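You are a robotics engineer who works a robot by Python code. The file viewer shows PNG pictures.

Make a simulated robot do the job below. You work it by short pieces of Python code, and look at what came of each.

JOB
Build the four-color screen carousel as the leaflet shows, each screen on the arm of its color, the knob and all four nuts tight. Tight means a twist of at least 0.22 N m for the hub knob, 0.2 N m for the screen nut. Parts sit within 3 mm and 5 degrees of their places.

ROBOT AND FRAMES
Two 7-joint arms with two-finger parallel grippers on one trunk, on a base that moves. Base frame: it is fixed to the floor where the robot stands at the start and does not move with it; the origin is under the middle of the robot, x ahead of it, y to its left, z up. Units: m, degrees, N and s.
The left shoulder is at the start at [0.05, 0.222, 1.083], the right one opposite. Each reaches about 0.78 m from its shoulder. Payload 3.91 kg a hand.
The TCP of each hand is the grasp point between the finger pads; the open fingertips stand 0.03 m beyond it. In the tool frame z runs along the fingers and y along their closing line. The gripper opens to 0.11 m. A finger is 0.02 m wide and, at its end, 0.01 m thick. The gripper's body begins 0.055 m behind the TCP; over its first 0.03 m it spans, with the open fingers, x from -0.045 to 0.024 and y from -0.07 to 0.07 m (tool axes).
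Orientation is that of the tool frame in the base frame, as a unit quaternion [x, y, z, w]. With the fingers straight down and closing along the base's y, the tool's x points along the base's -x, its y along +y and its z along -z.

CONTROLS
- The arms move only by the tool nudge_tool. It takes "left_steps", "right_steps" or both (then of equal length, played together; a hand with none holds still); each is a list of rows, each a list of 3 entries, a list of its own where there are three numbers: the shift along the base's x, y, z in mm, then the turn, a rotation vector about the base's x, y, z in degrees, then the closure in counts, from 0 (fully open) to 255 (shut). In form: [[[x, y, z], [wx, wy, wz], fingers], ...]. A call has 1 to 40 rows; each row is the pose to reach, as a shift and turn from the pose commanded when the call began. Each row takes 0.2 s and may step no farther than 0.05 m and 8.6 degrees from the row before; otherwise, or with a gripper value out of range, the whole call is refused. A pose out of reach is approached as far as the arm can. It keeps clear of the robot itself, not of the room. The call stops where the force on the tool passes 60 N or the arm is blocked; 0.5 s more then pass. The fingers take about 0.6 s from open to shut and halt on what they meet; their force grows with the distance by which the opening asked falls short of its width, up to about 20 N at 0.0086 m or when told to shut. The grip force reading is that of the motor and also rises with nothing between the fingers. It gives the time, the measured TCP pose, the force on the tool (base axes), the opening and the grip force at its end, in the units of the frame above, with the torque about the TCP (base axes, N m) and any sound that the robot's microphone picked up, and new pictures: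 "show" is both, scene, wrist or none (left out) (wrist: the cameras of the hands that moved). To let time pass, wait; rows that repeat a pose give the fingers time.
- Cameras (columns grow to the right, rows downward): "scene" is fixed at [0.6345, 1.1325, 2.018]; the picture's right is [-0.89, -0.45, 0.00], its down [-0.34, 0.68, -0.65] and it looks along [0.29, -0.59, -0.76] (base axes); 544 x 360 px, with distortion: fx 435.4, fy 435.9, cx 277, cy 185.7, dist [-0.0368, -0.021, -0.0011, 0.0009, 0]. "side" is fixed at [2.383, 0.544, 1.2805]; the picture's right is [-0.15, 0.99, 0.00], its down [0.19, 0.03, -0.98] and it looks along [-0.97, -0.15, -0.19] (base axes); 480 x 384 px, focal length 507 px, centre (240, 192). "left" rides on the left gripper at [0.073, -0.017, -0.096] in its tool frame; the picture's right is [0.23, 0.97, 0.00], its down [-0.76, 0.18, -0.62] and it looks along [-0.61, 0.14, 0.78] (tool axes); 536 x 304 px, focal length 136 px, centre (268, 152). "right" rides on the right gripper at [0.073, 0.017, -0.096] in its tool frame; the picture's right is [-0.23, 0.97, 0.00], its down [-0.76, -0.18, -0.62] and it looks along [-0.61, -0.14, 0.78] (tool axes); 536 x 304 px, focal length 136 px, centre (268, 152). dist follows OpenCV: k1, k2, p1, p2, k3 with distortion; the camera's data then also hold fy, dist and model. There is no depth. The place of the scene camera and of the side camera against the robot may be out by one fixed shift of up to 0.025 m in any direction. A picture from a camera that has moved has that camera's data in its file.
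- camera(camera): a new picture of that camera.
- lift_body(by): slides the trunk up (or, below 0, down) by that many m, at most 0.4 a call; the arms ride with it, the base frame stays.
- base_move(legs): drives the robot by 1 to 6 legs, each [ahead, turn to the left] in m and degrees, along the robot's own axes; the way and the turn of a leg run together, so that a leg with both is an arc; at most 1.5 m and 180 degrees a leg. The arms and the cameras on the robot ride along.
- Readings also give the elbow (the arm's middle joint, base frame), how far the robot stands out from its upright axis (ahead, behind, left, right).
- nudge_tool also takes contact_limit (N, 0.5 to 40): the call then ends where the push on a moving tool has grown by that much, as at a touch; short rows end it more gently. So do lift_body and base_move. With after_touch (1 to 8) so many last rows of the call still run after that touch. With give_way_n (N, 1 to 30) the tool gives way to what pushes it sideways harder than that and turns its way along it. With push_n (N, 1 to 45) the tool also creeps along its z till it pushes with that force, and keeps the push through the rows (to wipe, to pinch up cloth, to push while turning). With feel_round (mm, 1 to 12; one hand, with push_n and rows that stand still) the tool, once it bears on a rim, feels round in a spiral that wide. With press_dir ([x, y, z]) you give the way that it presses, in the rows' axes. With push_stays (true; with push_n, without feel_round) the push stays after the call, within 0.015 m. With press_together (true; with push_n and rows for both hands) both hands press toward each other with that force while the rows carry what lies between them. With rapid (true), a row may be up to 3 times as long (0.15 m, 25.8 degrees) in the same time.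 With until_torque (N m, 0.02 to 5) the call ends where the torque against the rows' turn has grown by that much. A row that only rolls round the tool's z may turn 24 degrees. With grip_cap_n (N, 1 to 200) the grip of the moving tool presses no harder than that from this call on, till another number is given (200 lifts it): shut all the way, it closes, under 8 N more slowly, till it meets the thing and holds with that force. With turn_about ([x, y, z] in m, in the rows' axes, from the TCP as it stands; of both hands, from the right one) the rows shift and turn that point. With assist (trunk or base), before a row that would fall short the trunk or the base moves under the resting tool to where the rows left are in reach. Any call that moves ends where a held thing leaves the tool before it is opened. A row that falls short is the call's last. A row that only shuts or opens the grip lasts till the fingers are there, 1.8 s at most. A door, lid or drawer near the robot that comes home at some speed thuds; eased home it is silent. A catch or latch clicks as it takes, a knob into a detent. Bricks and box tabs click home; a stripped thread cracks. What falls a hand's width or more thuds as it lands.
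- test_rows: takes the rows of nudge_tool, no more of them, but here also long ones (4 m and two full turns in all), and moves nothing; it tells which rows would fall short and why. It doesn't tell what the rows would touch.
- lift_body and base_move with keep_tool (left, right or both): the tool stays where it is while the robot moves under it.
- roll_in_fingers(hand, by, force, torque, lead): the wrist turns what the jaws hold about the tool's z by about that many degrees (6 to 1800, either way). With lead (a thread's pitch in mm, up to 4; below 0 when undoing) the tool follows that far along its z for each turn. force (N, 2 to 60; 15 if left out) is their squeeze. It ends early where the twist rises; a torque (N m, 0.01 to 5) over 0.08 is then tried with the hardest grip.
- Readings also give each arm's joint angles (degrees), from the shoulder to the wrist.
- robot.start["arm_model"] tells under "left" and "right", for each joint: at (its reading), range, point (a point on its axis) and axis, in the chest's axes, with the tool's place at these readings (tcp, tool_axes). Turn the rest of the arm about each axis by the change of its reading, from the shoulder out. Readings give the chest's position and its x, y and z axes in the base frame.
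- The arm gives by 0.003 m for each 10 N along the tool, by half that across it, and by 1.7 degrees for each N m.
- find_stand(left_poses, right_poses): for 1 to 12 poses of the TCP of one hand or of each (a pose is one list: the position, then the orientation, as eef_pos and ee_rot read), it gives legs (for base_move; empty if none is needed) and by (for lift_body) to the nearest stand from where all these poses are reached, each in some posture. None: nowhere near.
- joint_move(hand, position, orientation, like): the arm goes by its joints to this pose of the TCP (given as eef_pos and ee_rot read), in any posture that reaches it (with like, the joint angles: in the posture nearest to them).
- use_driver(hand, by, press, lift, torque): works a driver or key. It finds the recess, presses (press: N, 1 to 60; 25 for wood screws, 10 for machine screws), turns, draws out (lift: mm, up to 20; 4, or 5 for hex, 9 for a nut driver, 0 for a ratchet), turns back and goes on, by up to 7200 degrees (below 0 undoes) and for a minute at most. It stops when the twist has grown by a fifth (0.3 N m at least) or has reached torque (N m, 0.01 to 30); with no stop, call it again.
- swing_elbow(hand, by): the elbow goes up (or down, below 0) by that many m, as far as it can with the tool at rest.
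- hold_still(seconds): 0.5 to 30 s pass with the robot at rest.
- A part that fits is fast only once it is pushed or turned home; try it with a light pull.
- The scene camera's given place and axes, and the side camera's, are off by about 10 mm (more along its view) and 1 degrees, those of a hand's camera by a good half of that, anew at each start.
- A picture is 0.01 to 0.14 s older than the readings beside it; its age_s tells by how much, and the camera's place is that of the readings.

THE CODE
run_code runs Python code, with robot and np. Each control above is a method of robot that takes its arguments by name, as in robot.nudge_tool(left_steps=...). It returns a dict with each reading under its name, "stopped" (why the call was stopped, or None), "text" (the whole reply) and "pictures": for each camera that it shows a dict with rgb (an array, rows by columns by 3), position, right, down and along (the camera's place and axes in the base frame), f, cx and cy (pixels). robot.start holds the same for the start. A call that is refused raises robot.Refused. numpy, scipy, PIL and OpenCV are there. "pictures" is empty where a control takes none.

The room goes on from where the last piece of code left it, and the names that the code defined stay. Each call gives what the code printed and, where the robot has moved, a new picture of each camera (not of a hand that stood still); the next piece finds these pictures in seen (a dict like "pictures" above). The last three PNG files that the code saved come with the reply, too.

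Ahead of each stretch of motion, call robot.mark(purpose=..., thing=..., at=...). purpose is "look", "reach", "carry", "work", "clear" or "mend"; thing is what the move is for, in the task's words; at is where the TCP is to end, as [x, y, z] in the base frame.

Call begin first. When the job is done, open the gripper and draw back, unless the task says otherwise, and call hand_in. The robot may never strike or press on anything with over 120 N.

Request:
begin()

```text
The code runs in /workdir/runs/start0.
clock: 0.0
left_eef_pos: [0.4642, 0.1591, 1.2113]
left_ee_rot: [0.0, 1.0, 0.001, 0.0]
left_force: [0.2, 0.4, -0.9]
left_ft_torque: [0.03, -0.02, 0.0]
left_opening: 0.1103
left_grip_force: 0.1
left_joint angles: [132.0, 22.4, -98.7, 60.5, -58.8, 115.2, -137.8]
left_elbow: [0.2626, 0.3177, 1.2709]
right_eef_pos: [0.3097, -0.1445, 1.2209]
right_ee_rot: [0.0, 1.0, 0.0, 0.0]
right_force: [-0.8, -0.5, 0.8]
right_ft_torque: [0.0, 0.01, 0.03]
right_opening: 0.1102
right_grip_force: 0.1
right_joint angles: [139.2, 36.0, -86.8, 95.0, -43.8, 115.2, -108.8]
right_elbow: [0.2161, -0.3845, 1.2755]
trunk travel left (down, up): [-0.325, 0.157]
robot x, y, heading: [-0.0013, -0.0028, -0.1]
stands out: [0.511, 0.293, 0.385, 0.444]
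chest position: [-0.0002, -0.0004, 1.0828]
chest axes: [[1.0, 0.0, 0.0], [0.0, 1.0, 0.0], [0.0, 0.0, 1.0]]
at 0 s; pictures: scene, right, left, side
```

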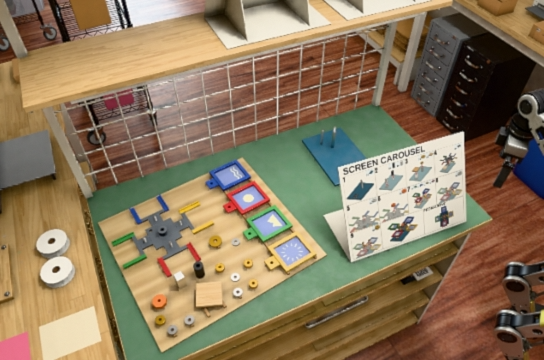

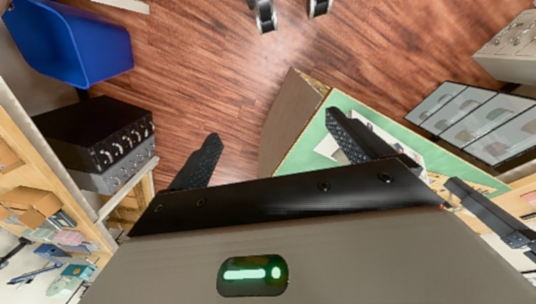

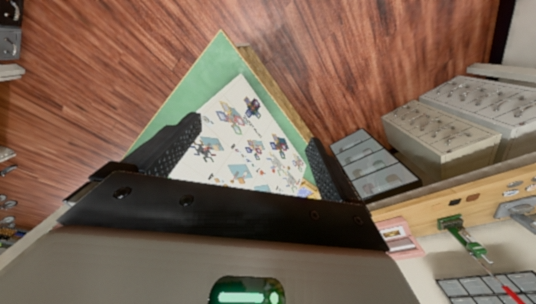

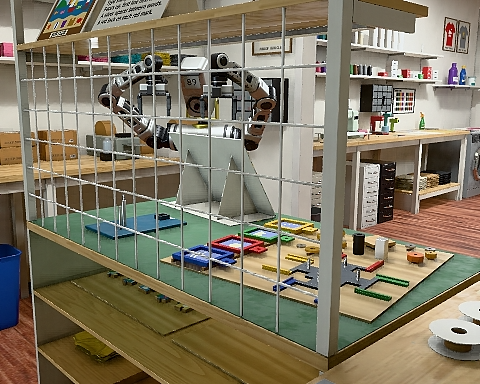

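```python
import cv2, json
from PIL import Image
print(robot.start.keys())
for k,v in robot.start.items():
    if k not in ('pictures',): print(k, v)
P=robot.start['pictures']
for k,v in P.items():
    print(k,{a:(b if a!='rgb' else b.shape) for a,b in v.items()})
def save(img,name,box=None,s=3):
    if box is not None:
        x0,y0,x1,y1=box; img=img[y0:y1,x0:x1]
    im=Image.fromarray(img).resize((int(img.shape[1]*s),int(img.shape[0]*s)),Image.LANCZOS)
    im.save(name)
save(P['scene']['rgb'],'a.png',(320,120,480,270),7)
save(P['scene']['rgb'],'b.png',(90,140,340,360),5)
save(P['side']['rgb'],'c.png',(60,170,480,350),3.5)
```

```text
dict_keys(['stopped', 'text', 'clock', 'left_eef_pos', 'left_ee_rot', 'left_force', 'left_ft_torque', 'left_opening', 'left_grip_force', 'left_joint angles', 'left_elbow', 'right_eef_pos', 'right_ee_rot', 'right_force', 'right_ft_torque', 'right_opening', 'right_grip_force', 'right_joint angles', 'right_elbow', 'trunk travel left (down, up)', 'robot x, y, heading', 'stands out', 'chest position', 'chest axes', 'pictures', 'arm_model'])
stopped None
text clock: 0.0
left_eef_pos: [0.4642, 0.1591, 1.2113]
left_ee_rot: [0.0, 1.0, 0.001, 0.0]
left_force: [0.2, 0.4, -0.9]
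left_ft_torque: [0.03, -0.02, 0.0]
left_opening: 0.1103
left_grip_force: 0.1
left_joint angles: [132.0, 22.4, -98.7, 60.5, -58.8, 115.2, -137.8]
left_elbow: [0.2626, 0.3177, 1.2709]
right_eef_pos: [0.3097, -0.1445, 1.2209]
right_ee_rot: [0.0, 1.0, 0.0, 0.0]
right_force: [-0.8, -0.5, 0.8]
right_ft_torque: [0.0, 0.01, 0.03]
right_opening: 0.1102
right_grip_force: 0.1
right_joint angles: [139.2, 36.0, -86.8, 95.0, -43.8, 115.2, -108.8]
right_elbow: [0.2161, -0.3845, 1.2755]
trunk travel left (down, up): [-0.325, 0.157]
robot x, y, heading: [-0.0013, -0.0028, -0.1]
stands out: [0.511, 0.293, 0.385, 0.444]
chest position: [-0.0002, -0.0004, 1.0828]
chest axes: [[1.0, 0.0, 0.0], [0.0, 1.0, 0.0], [0.0, 0.0, 1.0]]
clock 0.0
left_eef_pos [0.4642, 0.1591, 1.2113]
left_ee_rot [0.0, 1.0, 0.001, 0.0]
left_force [0.2, 0.4, -0.9]
left_ft_torque [0.03, -0.02, 0.0]
left_opening 0.1103
left_grip_force 0.1
left_joint angles [132.0, 22.4, -98.7, 60.5, -58.8, 115.2, -137.8]
left_elbow [0.2626, 0.3177, 1.2709]
right_eef_pos [0.3097, -0.1445, 1.2209]
right_ee_rot [0.0, 1.0, 0.0, 0.0]
right_force [-0.8, -0.5, 0.8]
right_ft_torque [0.0, 0.01, 0.03]
right_opening 0.1102
right_grip_force 0.1
right_joint angles [139.2, 36.0, -86.8, 95.0, -43.8, 115.2, -108.8]
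right_elbow [0.2161, -0.3845, 1.2755]
trunk travel left (down, up) [-0.325, 0.157]
robot x, y, heading [-0.0013, -0.0028, -0.1]
stands out [0.511, 0.293, 0.385, 0.444]
chest position [-0.0002, -0.0004, 1.0828]
chest axes [[1.0, 0.0, 0.0], [0.0, 1.0, 0.0], [0.0, 0.0, 1.0]]
arm_model {'left': {'at': [132.02, 22.44, -98.73, 60.53, -58.8, 115.16, -137.84], 'range': [[-66.0, 170.0], [-23.0, 147.0], [-147.0, 147.0], [2.0, 144.0], [-164.0, 164.0], [-115.0, 115.0], [-172.0, 172.0]], 'point': [[0.05, 0.1578, 0.0], [0.05, 0.2222, 0.0], [0.1113, 0.2563, 0.0552], [0.262, 0.3176, 0.1869], [0.3319, 0.2772, 0.2356], [0.4632, 0.1582, 0.3191], [0.4633, 0.1582, 0.2641]], 'axis': [[0.0, -1.0, 0.0], [-0.6694, 0.0, 0.7429], [-0.6866, -0.3817, -0.6188], [0.6186, 0.1403, -0.773], [-0.6703, 0.6076, -0.4261], [0.6711, 0.7414, 0.0016], [-0.0018, -0.0005, 1.0]], 'slides': [False, False, False, False, False, False, False], 'tcp': [0.4636, 0.1583, 0.1291], 'tool_axes': [[-1.0, -0.0002, -0.0018], [-0.0002, 1.0, 0.0005], [0.0018, 0.0005, -1.0]]}, 'right': {'at': [139.24, 36.04, -86.75, 95.04, -43.8, 115.16, -108.84], 'range': [[-66.0, 170.0], [-23.0, 147.0], [-147.0, 147.0], [2.0, 144.0], [-164.0, 164.0], [-115.0, 115.0], [-172.0, 172.0]], 'point': [[0.05, -0.1578, 0.0], [0.05, -0.2222, 0.0], [0.0971, -0.2748, 0.0547], [0.2139, -0.3812, 0.1919], [0.252, -0.3126, 0.2442], [0.3094, -0.145, 0.3277], [0.3094, -0.1449, 0.2727]], 'axis': [[0.0, -1.0, 0.0], [0.7574, 0.0, -0.6529], [0.528, -0.5883, 0.6125], [-0.778, -0.0458, 0.6266], [0.2929, 0.8559, 0.4262], [-0.9462, 0.3235, 0.0008], [-0.0004, 0.0013, -1.0]], 'slides': [False, False, False, False, False, False, False], 'tcp': [0.3093, -0.1447, 0.1377], 'tool_axes': [[-1.0, 0.0006, 0.0004], [0.0006, 1.0, 0.0013], [-0.0004, 0.0013, -1.0]]}}
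scene {'position': array([0.6345, 1.1325, 2.018 ]), 'right': array([-0.8944, -0.4472,  0.    ]), 'down': array([-0.338 ,  0.6761, -0.6547]), 'along': array([ 0.2928, -0.5856, -0.7559]), 'f': 435.4, 'cx': 277.0, 'cy': 185.7, 'fy': 435.9, 'dist': array([-0.0368, -0.021 , -0.0011,  0.0009,  0.    ]), 'model': 'radial', 'age_s': 0.094, 'rgb': (360, 544, 3)}
right {'position': array([ 0.2372, -0.1272,  1.3164]), 'right': array([0.228 , 0.9737, 0.0015]), 'down': array([ 0.7617, -0.1794,  0.6225]), 'along': array([ 0.6064, -0.1408, -0.7826]), 'f': 135.5, 'cx': 268.0, 'cy': 152.0, 'age_s': 0.078, 'rgb': (304, 536, 3)}
left {'position': array([0.3907, 0.1396, 1.3076]), 'right': array([-0.2271,  0.9739, -0.002 ]), 'down': array([0.7607, 0.1787, 0.624 ]), 'along': array([ 0.608 ,  0.1402, -0.7815]), 'f': 135.5, 'cx': 268.0, 'cy': 152.0, 'age_s': 0.095, 'rgb': (304, 536, 3)}
side {'position': array([2.383 , 0.544 , 1.2805]), 'right': array([-0.1498,  0.9887,  0.    ]), 'down': array([ 0.1859,  0.0282, -0.9822]), 'along': array([-0.9711, -0.1471, -0.188 ]), 'f': 506.9, 'cx': 240.0, 'cy': 192.0, 'age_s': 0.077, 'rgb': (384, 480, 3)}
at 0 s; pictures: a.png, b.png, c.png
```

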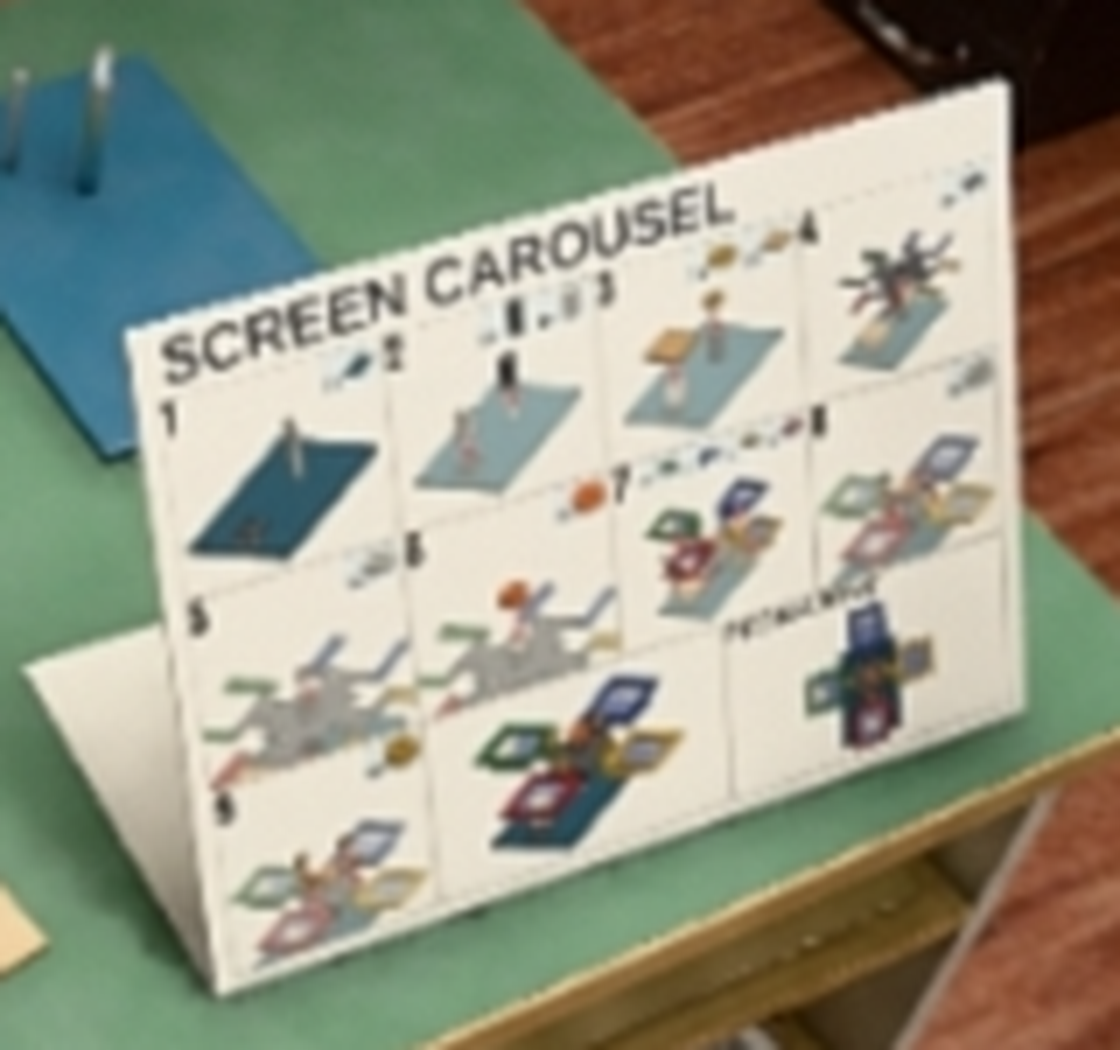

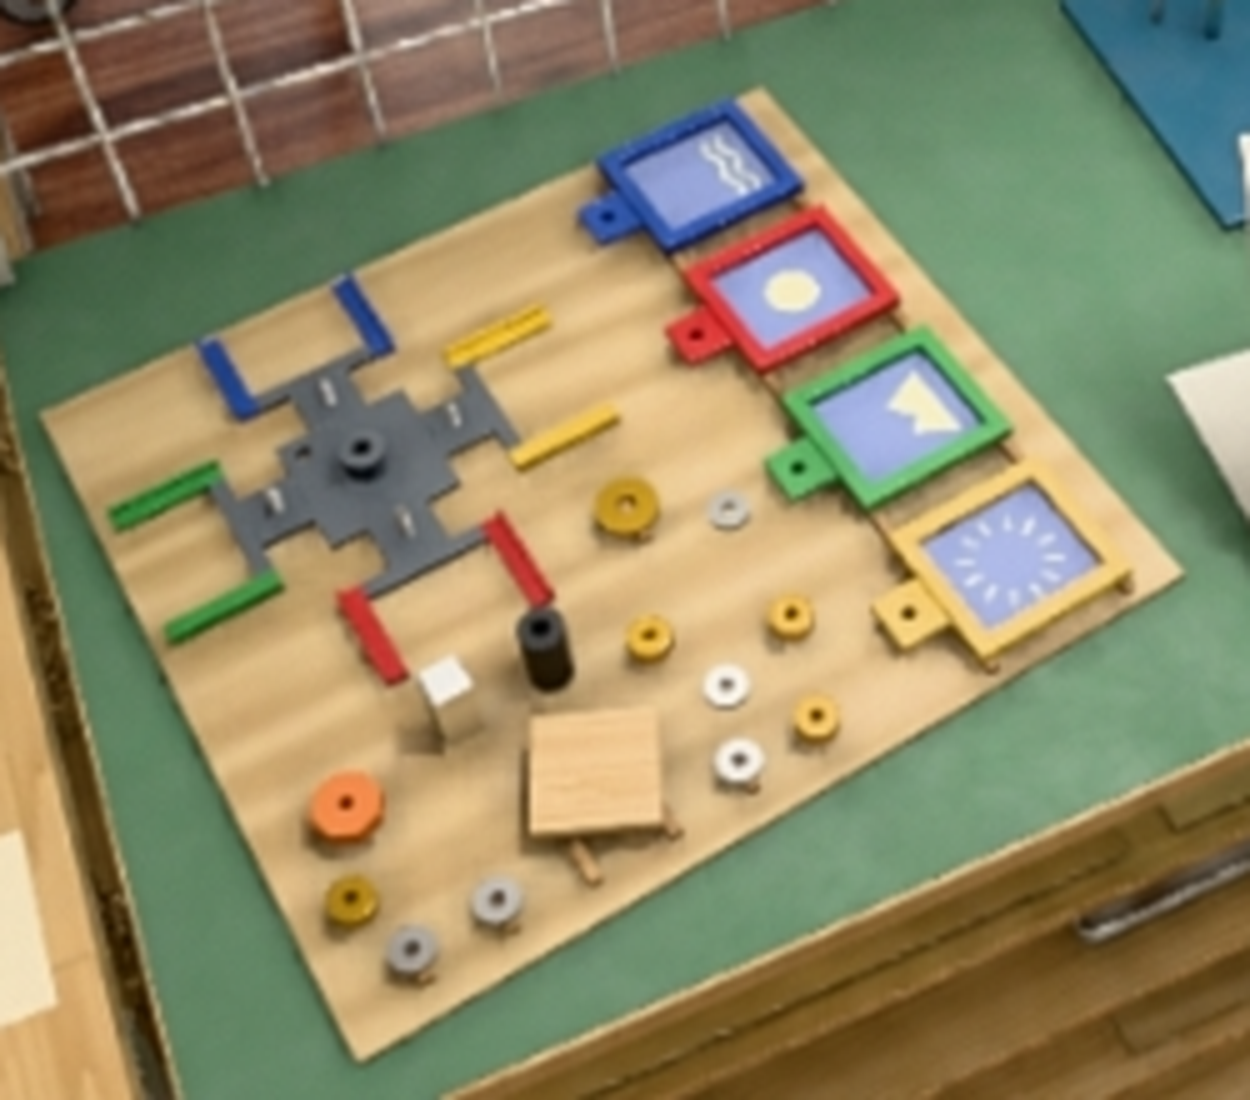

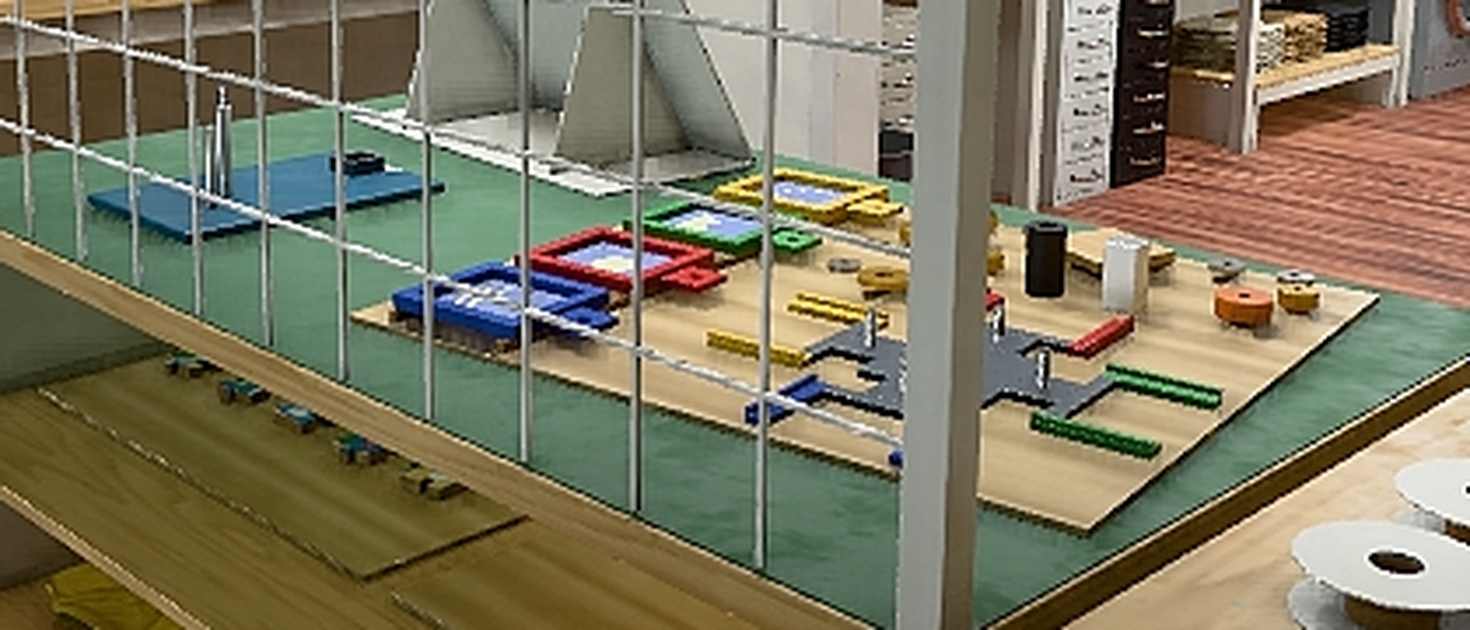

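```python
from scipy.spatial.transform import Rotation as Rot
def ray(c,u,v):
    fx=c['f']; fy=c.get('fy',fx)
    if 'dist' in c:
        K=np.array([[fx,0,c['cx']],[0,fy,c['cy']],[0,0,1.]])
        x,y=cv2.undistortPoints(np.array([[[u,v]]],float),K,np.array(c['dist']))[0,0]
    else: x,y=(u-c['cx'])/fx,(v-c['cy'])/fy
    d=np.array(c['along'])+x*np.array(c['right'])+y*np.array(c['down'])
    return np.array(c['position']),d/np.linalg.norm(d)
def onz(c,u,v,z):
    o,d=ray(c,u,v); return o+d*(z-o[2])/d[2]
def proj(c,p):
    p=np.atleast_2d(p)-np.array(c['position'])
    z=p@np.array(c['along']); x=p@np.array(c['right'])/z; y=p@np.array(c['down'])/z
    if 'dist' in c:
        k1,k2,p1,p2,k3=c['dist']; r2=x*x+y*y; f=1+k1*r2+k2*r2*r2+k3*r2**3
        x,y=x*f+2*p1*x*y+p2*(r2+2*x*x), y*f+p1*(r2+2*y*y)+2*p2*x*y
    return np.stack([c['f']*x+c['cx'],c.get('fy',c['f'])*y+c['cy']],-1)
def tri(obs):
    A=np.zeros((3,3));b=np.zeros(3);rs=[]
    for c,u,v in obs:
        o,d=ray(c,u,v);M=np.eye(3)-np.outer(d,d);A+=M;b+=M@o;rs.append((o,M))
    p=np.linalg.solve(A,b)
    return p,[np.linalg.norm(M@(p-o)) for o,M in rs]
np.set_printoptions(precision=4,suppress=True,linewidth=150)
S=P['scene'];D=P['side']
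sb=lambda x,y:(90+x/5-.5,140+y/5-.5)
sc=lambda x,y:(60+x/3.5-.5,170+y/3.5-.5)
for n,a,b in [('board far-right',(762,88),(352,316)),('board far-left',(40,412),(1088,530)),('board near-left',(360,1060),(1379,294)),('orange',(346,802),(1244,292)),('black',(541,627),(1045,227)),('white',(446,680),(1126,241)),('redhole',(696,334),(700,273)),('greenhole',(798,467),(795,237))]:
    print(n,tri([(S,*sb(*a)),(D,*sc(*b))]))
ims=[robot.camera(camera='scene')['pictures']['scene']['rgb'] for i in range(6)]
print([np.abs(i.astype(float)-ims[0]).mean() for i in ims])
save(S['rgb'],'a.png',None,2.8)
save(P['left']['rgb'],'b.png',(150,20,350,220),6)
save(D['rgb'],'c.png',None,3)
```

```text
board far-right (array([1.2517, 0.1815, 0.8853]), [np.float64(0.00570433173122315), np.float64(0.005704331731223288)])
board far-left (array([1.5217, 0.6502, 0.8873]), [np.float64(0.003987570953675416), np.float64(0.003987570953675433)])
board near-left (array([1.0859, 0.8977, 0.886 ]), [np.float64(0.003917436390452614), np.float64(0.003917436390452815)])
orange (array([1.1696, 0.7879, 0.9082]), [np.float64(0.004340449006312709), np.float64(0.004340449006312897)])
black (array([1.1226, 0.657 , 0.9352]), [np.float64(0.004387919093887975), np.float64(0.0043879190938877705)])
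white (array([1.1512, 0.7101, 0.9355]), [np.float64(0.004287837884945136), np.float64(0.004287837884945367)])
redhole (array([1.1683, 0.4131, 0.9028]), [np.float64(0.0043735434946761435), np.float64(0.004373543494676167)])
greenhole (array([1.0583, 0.4744, 0.9013]), [np.float64(0.0043011453245034885), np.float64(0.004301145324503418)])
[np.float64(0.0), np.float64(0.7986298338779957), np.float64(0.7969618055555555), np.float64(0.7978928376906318), np.float64(0.7967047930283224), np.float64(0.7973634940087146)]
at 0 s; pictures: a.png, b.png, c.png
```

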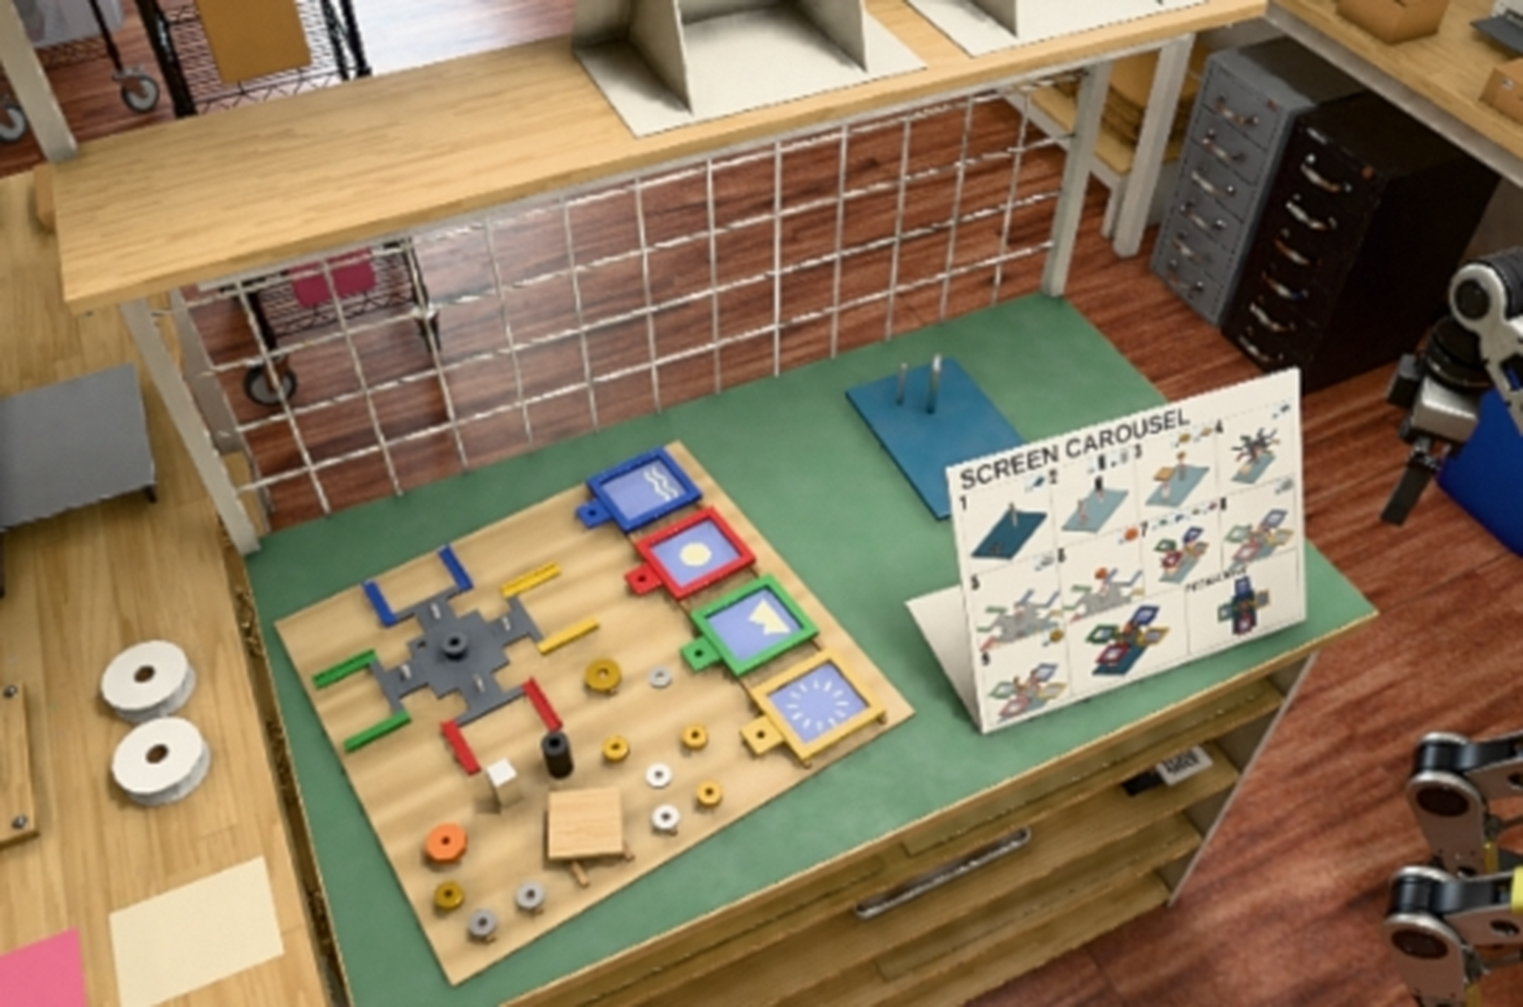

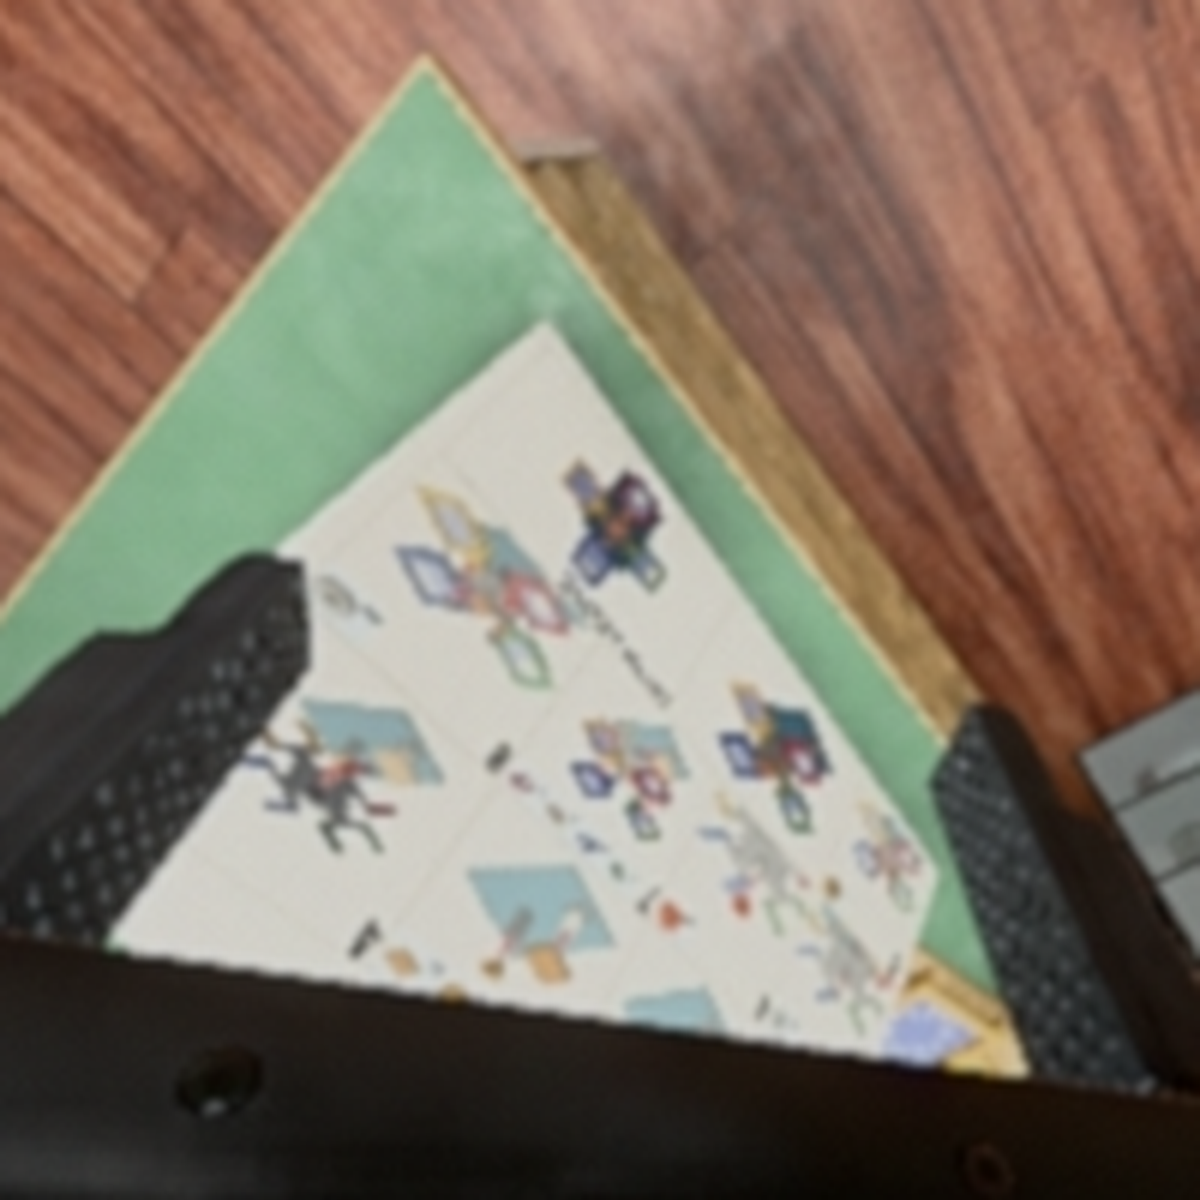

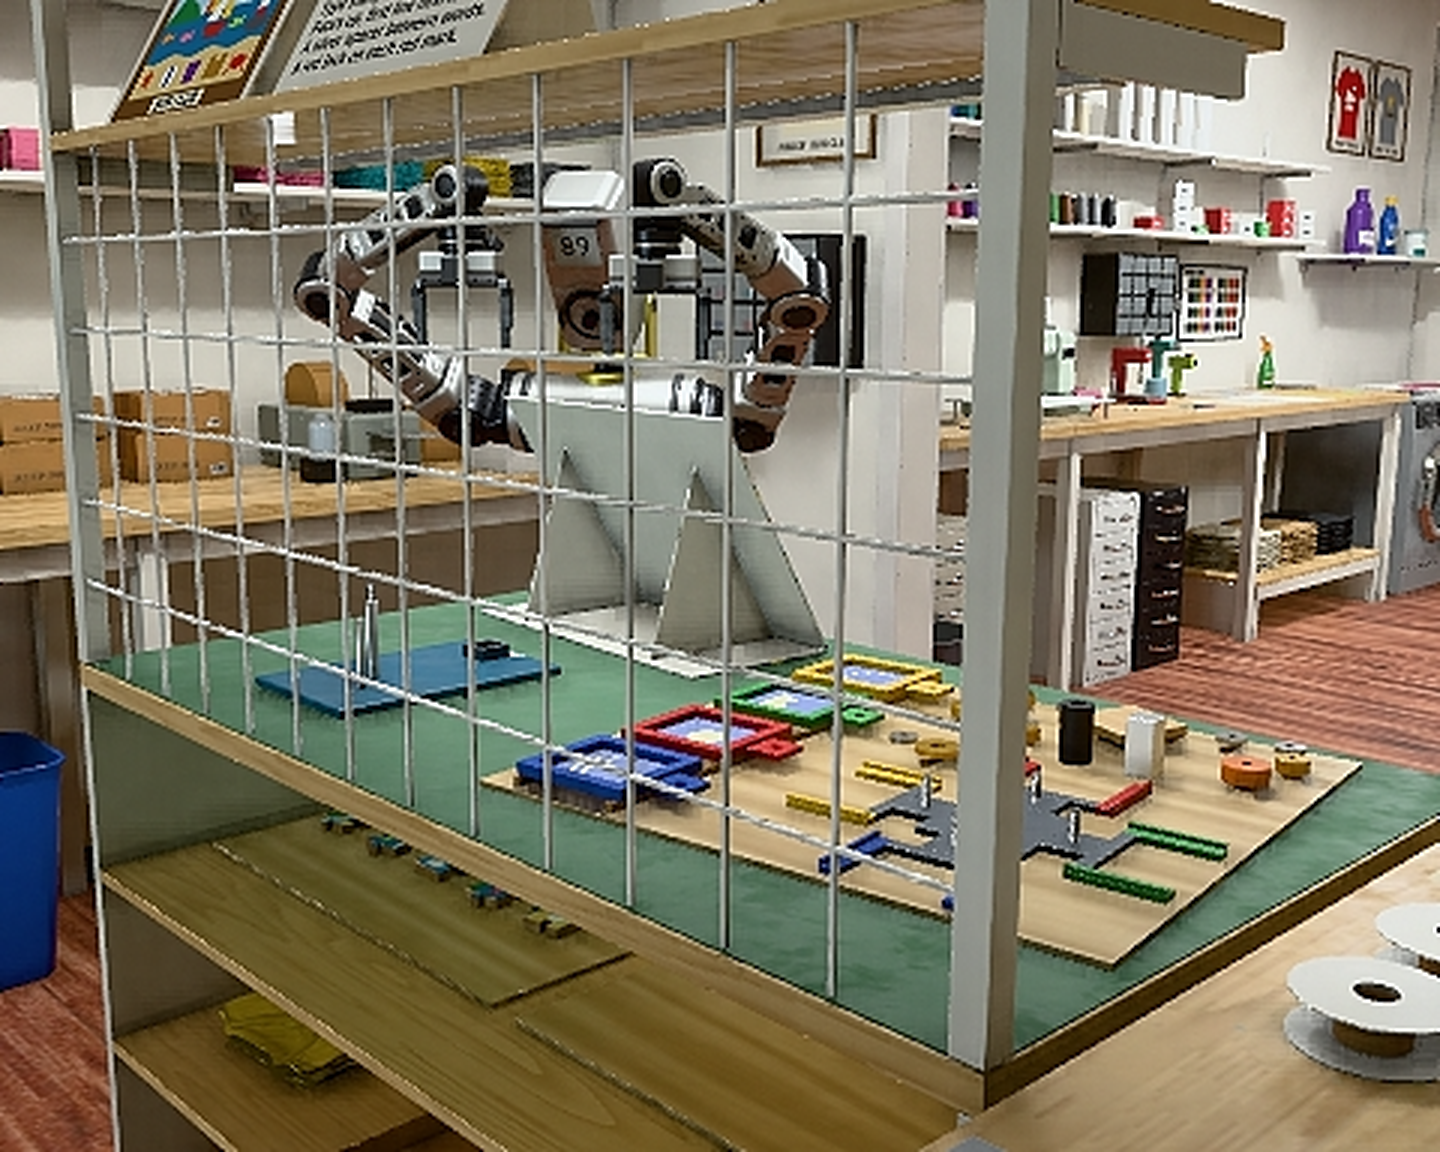

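```python
def avg(cam,n=8):
    cs=[robot.camera(camera=cam)['pictures'][cam] for i in range(n)]
    c=dict(cs[-1]); c['rgbf']=np.mean([x['rgb'].astype(np.float32) for x in cs],0); c['rgb']=np.clip(c['rgbf']+.5,0,255).astype(np.uint8); return c
S=avg('scene',16);D=avg('side',16);L0=avg('left',12)
def ortho(c,z,xr,yr,res=0.001,grid=0.05,name=None,origin=None,ang=0):
    # image: up=+x, left=+y (in frame rotated by ang about origin)
    xs=np.arange(xr[1],xr[0],-res);ys=np.arange(yr[1],yr[0],-res)
    X,Y=np.meshgrid(xs,ys,indexing='ij')
    ca,sa=np.cos(np.radians(ang)),np.sin(np.radians(ang));o=np.zeros(2) if origin is None else origin
    pts=np.stack([o[0]+ca*X.ravel()-sa*Y.ravel(),o[1]+sa*X.ravel()+ca*Y.ravel(),np.full(X.size,z)],1)
    uv=proj(c,pts).reshape(*X.shape,2).astype(np.float32)
    behind=((pts-c['position'])@c['along']).reshape(X.shape)<=0
    im=cv2.remap(c['rgb'],uv[...,0],uv[...,1],cv2.INTER_CUBIC); im[behind]=0
    if grid:
        for x in np.arange(np.ceil(xr[0]/grid)*grid,xr[1],grid):
            r=int(round((xr[1]-x)/res)); ov=im.copy();cv2.line(ov,(0,r),(im.shape[1],r),(255,255,255),1);im=cv2.addWeighted(ov,.3,im,.7,0);cv2.putText(im,'%.3f'%x,(0,r),0,.4,(255,255,0),1)
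        for y in np.arange(np.ceil(yr[0]/grid)*grid,yr[1],grid):
            r=int(round((yr[1]-y)/res)); ov=im.copy();cv2.line(ov,(r,0),(r,im.shape[0]),(255,255,255),1);im=cv2.addWeighted(ov,.3,im,.7,0);cv2.putText(im,'%.3f'%y,(r,12),0,.4,(255,255,0),1)
    if name: Image.fromarray(im).save(name)
    return im
ortho(S,0.882,(0.3,1.75),(-0.5,1.15),0.0012,0.1,'a.png')
sa_=lambda x,y:(320+x/7-.5,120+y/7-.5)
src=np.float32([sa_(128,330),sa_(1006,76),sa_(1027,712),sa_(217,995)])
H=cv2.getPerspectiveTransform(src,np.float32([[0,0],[1500,0],[1500,1100],[0,1100]]))
im=cv2.warpPerspective(S['rgbf'],H,(1500,1100),flags=cv2.INTER_LANCZOS4)
im=im+1.2*(im-cv2.GaussianBlur(im,(0,0),10))
Image.fromarray(np.clip(im,0,255).astype(np.uint8)).save('b.png')
s28=lambda x,y:(x/2.8-.5,y/2.8-.5); s3=lambda x,y:(x/3-.5,y/3-.5)
for n,a,b in [('leaf TL',(947,466),(718,428)),('leaf TR',(1298,368),(510,396)),('leaf BL',(982,733),(826,650)),('leaf base',(905,603),(695,678)),('post top',(937,356),(371,586)),('base c1',(847,390),(340,712)),('base c2',(953,356),(257,680)),('base c3',(938,517),(559,666)),('shelf corner',(66,305),(1283,35)),('post foot',(247,553),(985,1068))]:
    print(n,tri([(S,*s28(*a)),(D,*s3(*b))]))
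for n,a in [('tab near right',(1378,610)),('tab near',(520,1003)),('far right',(1060,295)),('far left',(245,558)),('left',(352,1003))]: print(n,onz(S,*s28(*a),0.882))
```

```text
leaf TL (array([0.8567, 0.3098, 1.1388]), [np.float64(0.0008156463173422541), np.float64(0.0008156463173423548)])
leaf TR (array([0.5708, 0.0094, 1.1462]), [np.float64(0.0030934883914742702), np.float64(0.0030934883914738973)])
leaf BL (array([0.7433, 0.4169, 0.8819]), [np.float64(0.004896855779306654), np.float64(0.0048968557793066985)])
leaf base (array([0.8853, 0.2929, 0.8819]), [np.float64(0.004206888053959335), np.float64(0.004206888053959276)])
post top (array([ 0.9787, -0.0146,  0.9859]), [np.float64(0.005760435306729591), np.float64(0.005760435306729361)])
base c1 (array([ 1.0943, -0.0029,  0.8896]), [np.float64(0.006638678253108485), np.float64(0.006638678253108512)])
base c2 (array([ 0.9913, -0.1333,  0.8883]), [np.float64(0.006431989725703325), np.float64(0.006431989725703108)])
base c3 (array([0.8989, 0.1548, 0.8905]), [np.float64(0.00721665647737542), np.float64(0.0072166564773755775)])
shelf corner (array([1.4681, 0.7174, 1.4168]), [np.float64(0.0008031602825664308), np.float64(0.0008031602825667564)])
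post foot (array([1.6347, 0.5765, 0.875 ]), [np.float64(0.006223389569910179), np.float64(0.006223389569909983)])
tab near right [0.3841 0.0611 0.882 ]
tab near [1.0239 0.8859 0.882 ]
far right [ 0.8987 -0.3278  0.882 ]
far left [1.6249 0.5937 0.882 ]
left [1.1632 0.9577 0.882 ]
at 0 s; pictures: a.png, b.png
```

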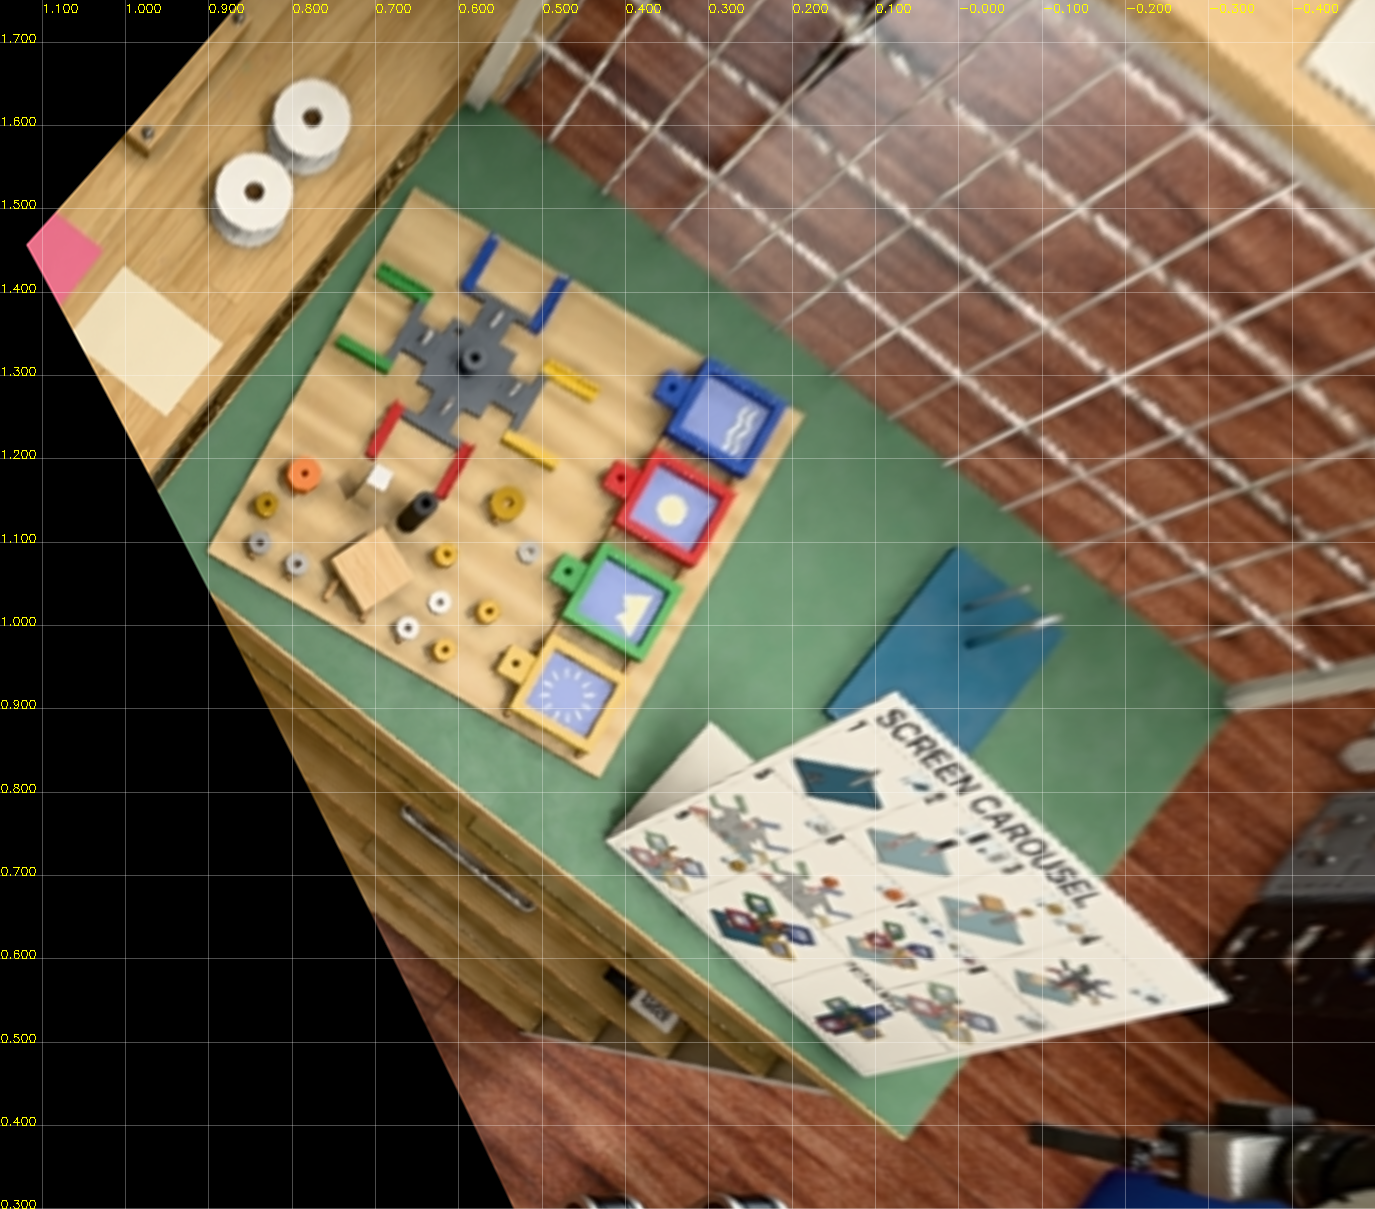

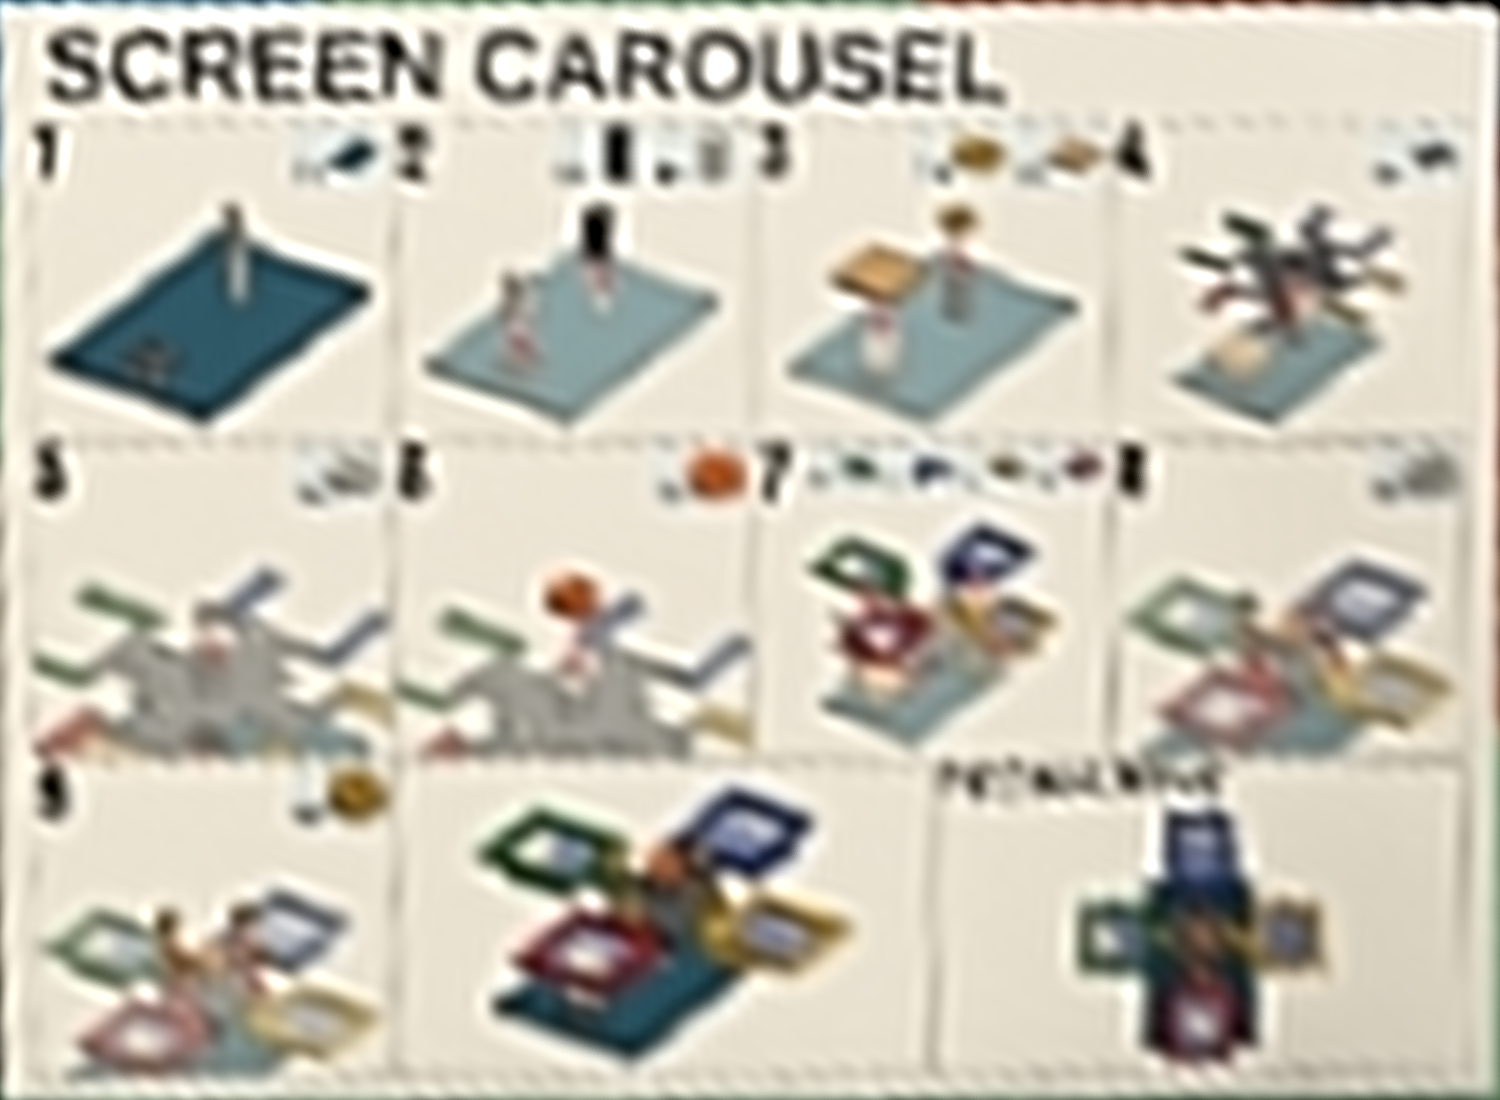

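```python
R0=avg('right',8)
save(R0['rgb'],'a.png',None,3)
save(L0['rgb'],'b.png',None,3)
TO=np.array([0.384,0.061]);TA=-37.5
U=np.array([np.cos(np.radians(TA)),np.sin(np.radians(TA))]);V=np.array([-U[1],U[0]])
uv=lambda p:np.array([(np.array(p[:2])-TO)@U,(np.array(p[:2])-TO)@V])
xy=lambda u,v:TO+u*U+v*V
def qdown(yaw,tilt=0):
    return (Rot.from_euler('z',yaw,degrees=True)*Rot.from_euler('y',-tilt,degrees=True)*Rot.from_quat([0,1,0,0])).as_quat()
print(tri([(S,*s28(1440,752)),(R0,266,15)]),tri([(S,*s28(1415,890)),(R0,320,4)]))
for n,p in [('post',[0.979,-0.015,1.0]),('hub',[1.318,0.582,0.92]),('blue',[1.25,0.28,0.92]),('black',[1.1226,0.657,0.93])]:
    for h in ('left_poses','right_poses'):
        for yaw in (-37.5,52.5):
            try:
                r=robot.find_stand(**{h:[list(p)+list(qdown(yaw))]})
                print(n,uv(p),h,yaw,r['text'][:300])
            except robot.Refused as e: print(n,h,e)
```

```text
(array([ 0.1486, -0.1142,  0.4508]), [np.float64(0.014091805382821844), np.float64(0.014091805382821853)]) (array([0.1601, 0.1254, 0.4509]), [np.float64(0.004776984513519408), np.float64(0.004776984513519533)])
post [0.5183 0.3019] left_poses -37.5 legs: [[0.0, -41.2], [0.7973, 0.0], [0.0, 41.2]]
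by: 0.0
post [0.5183 0.3019] left_poses 52.5 legs: [[0.0, -41.2], [0.7973, 0.0], [0.0, 41.2]]
by: 0.0
post [0.5183 0.3019] right_poses -37.5 legs: [[0.0, -45.0], [0.5303, 0.0], [0.0, 135.0]]
by: 0.1
post [0.5183 0.3019] right_poses 52.5 legs: [[0.0, -45.0], [0.5303, 0.0], [0.0, 135.0]]
by: 0.1
hub [0.4238 0.9819] left_poses -37.5 legs: [[0.0, 53.1], [1.125, 0.0], [0.0, -143.1]]
by: 0.0
hub [0.4238 0.9819] left_poses 52.5 legs: [[0.0, 53.1], [1.125, 0.0], [0.0, -143.1]]
by: 0.0
hub [0.4238 0.9819] right_poses -37.5 legs: [[0.0, 53.1], [1.125, 0.0], [0.0, -23.1]]
by: 0.0
hub [0.4238 0.9819] right_poses 52.5 legs: [[0.0, 53.1], [1.125, 0.0], [0.0, -23.1]]
by: 0.0
blue [0.5537 0.7009] left_poses -37.5 legs: None
by: None
blue [0.5537 0.7009] left_poses 52.5 legs: None
by: None
blue [0.5537 0.7009] right_poses -37.5 legs: None
by: None
blue [0.5537 0.7009] right_poses 52.5 legs: None
by: None
black [0.2231 0.9225] left_poses -37.5 legs: [[0.0, 53.1], [0.75, 0.0], [0.0, -113.1]]
by: 0.0
black [0.2231 0.9225] left_poses 52.5 legs: [[0.0, 53.1], [0.75, 0.0], [0.0, -113.1]]
by: 0.0
black [0.2231 0.9225] right_poses -37.5 legs: [[0.0, 52.1], [0.8551, 0.0], [0.0, -22.1]]
by: 0.0
black [0.2231 0.9225] right_poses 52.5 legs: [[0.0, 52.1], [0.8551, 0.0], [0.0, -22.1]]
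by: 0.0
at 0 s; pictures: scene, side, a.png, b.png
```

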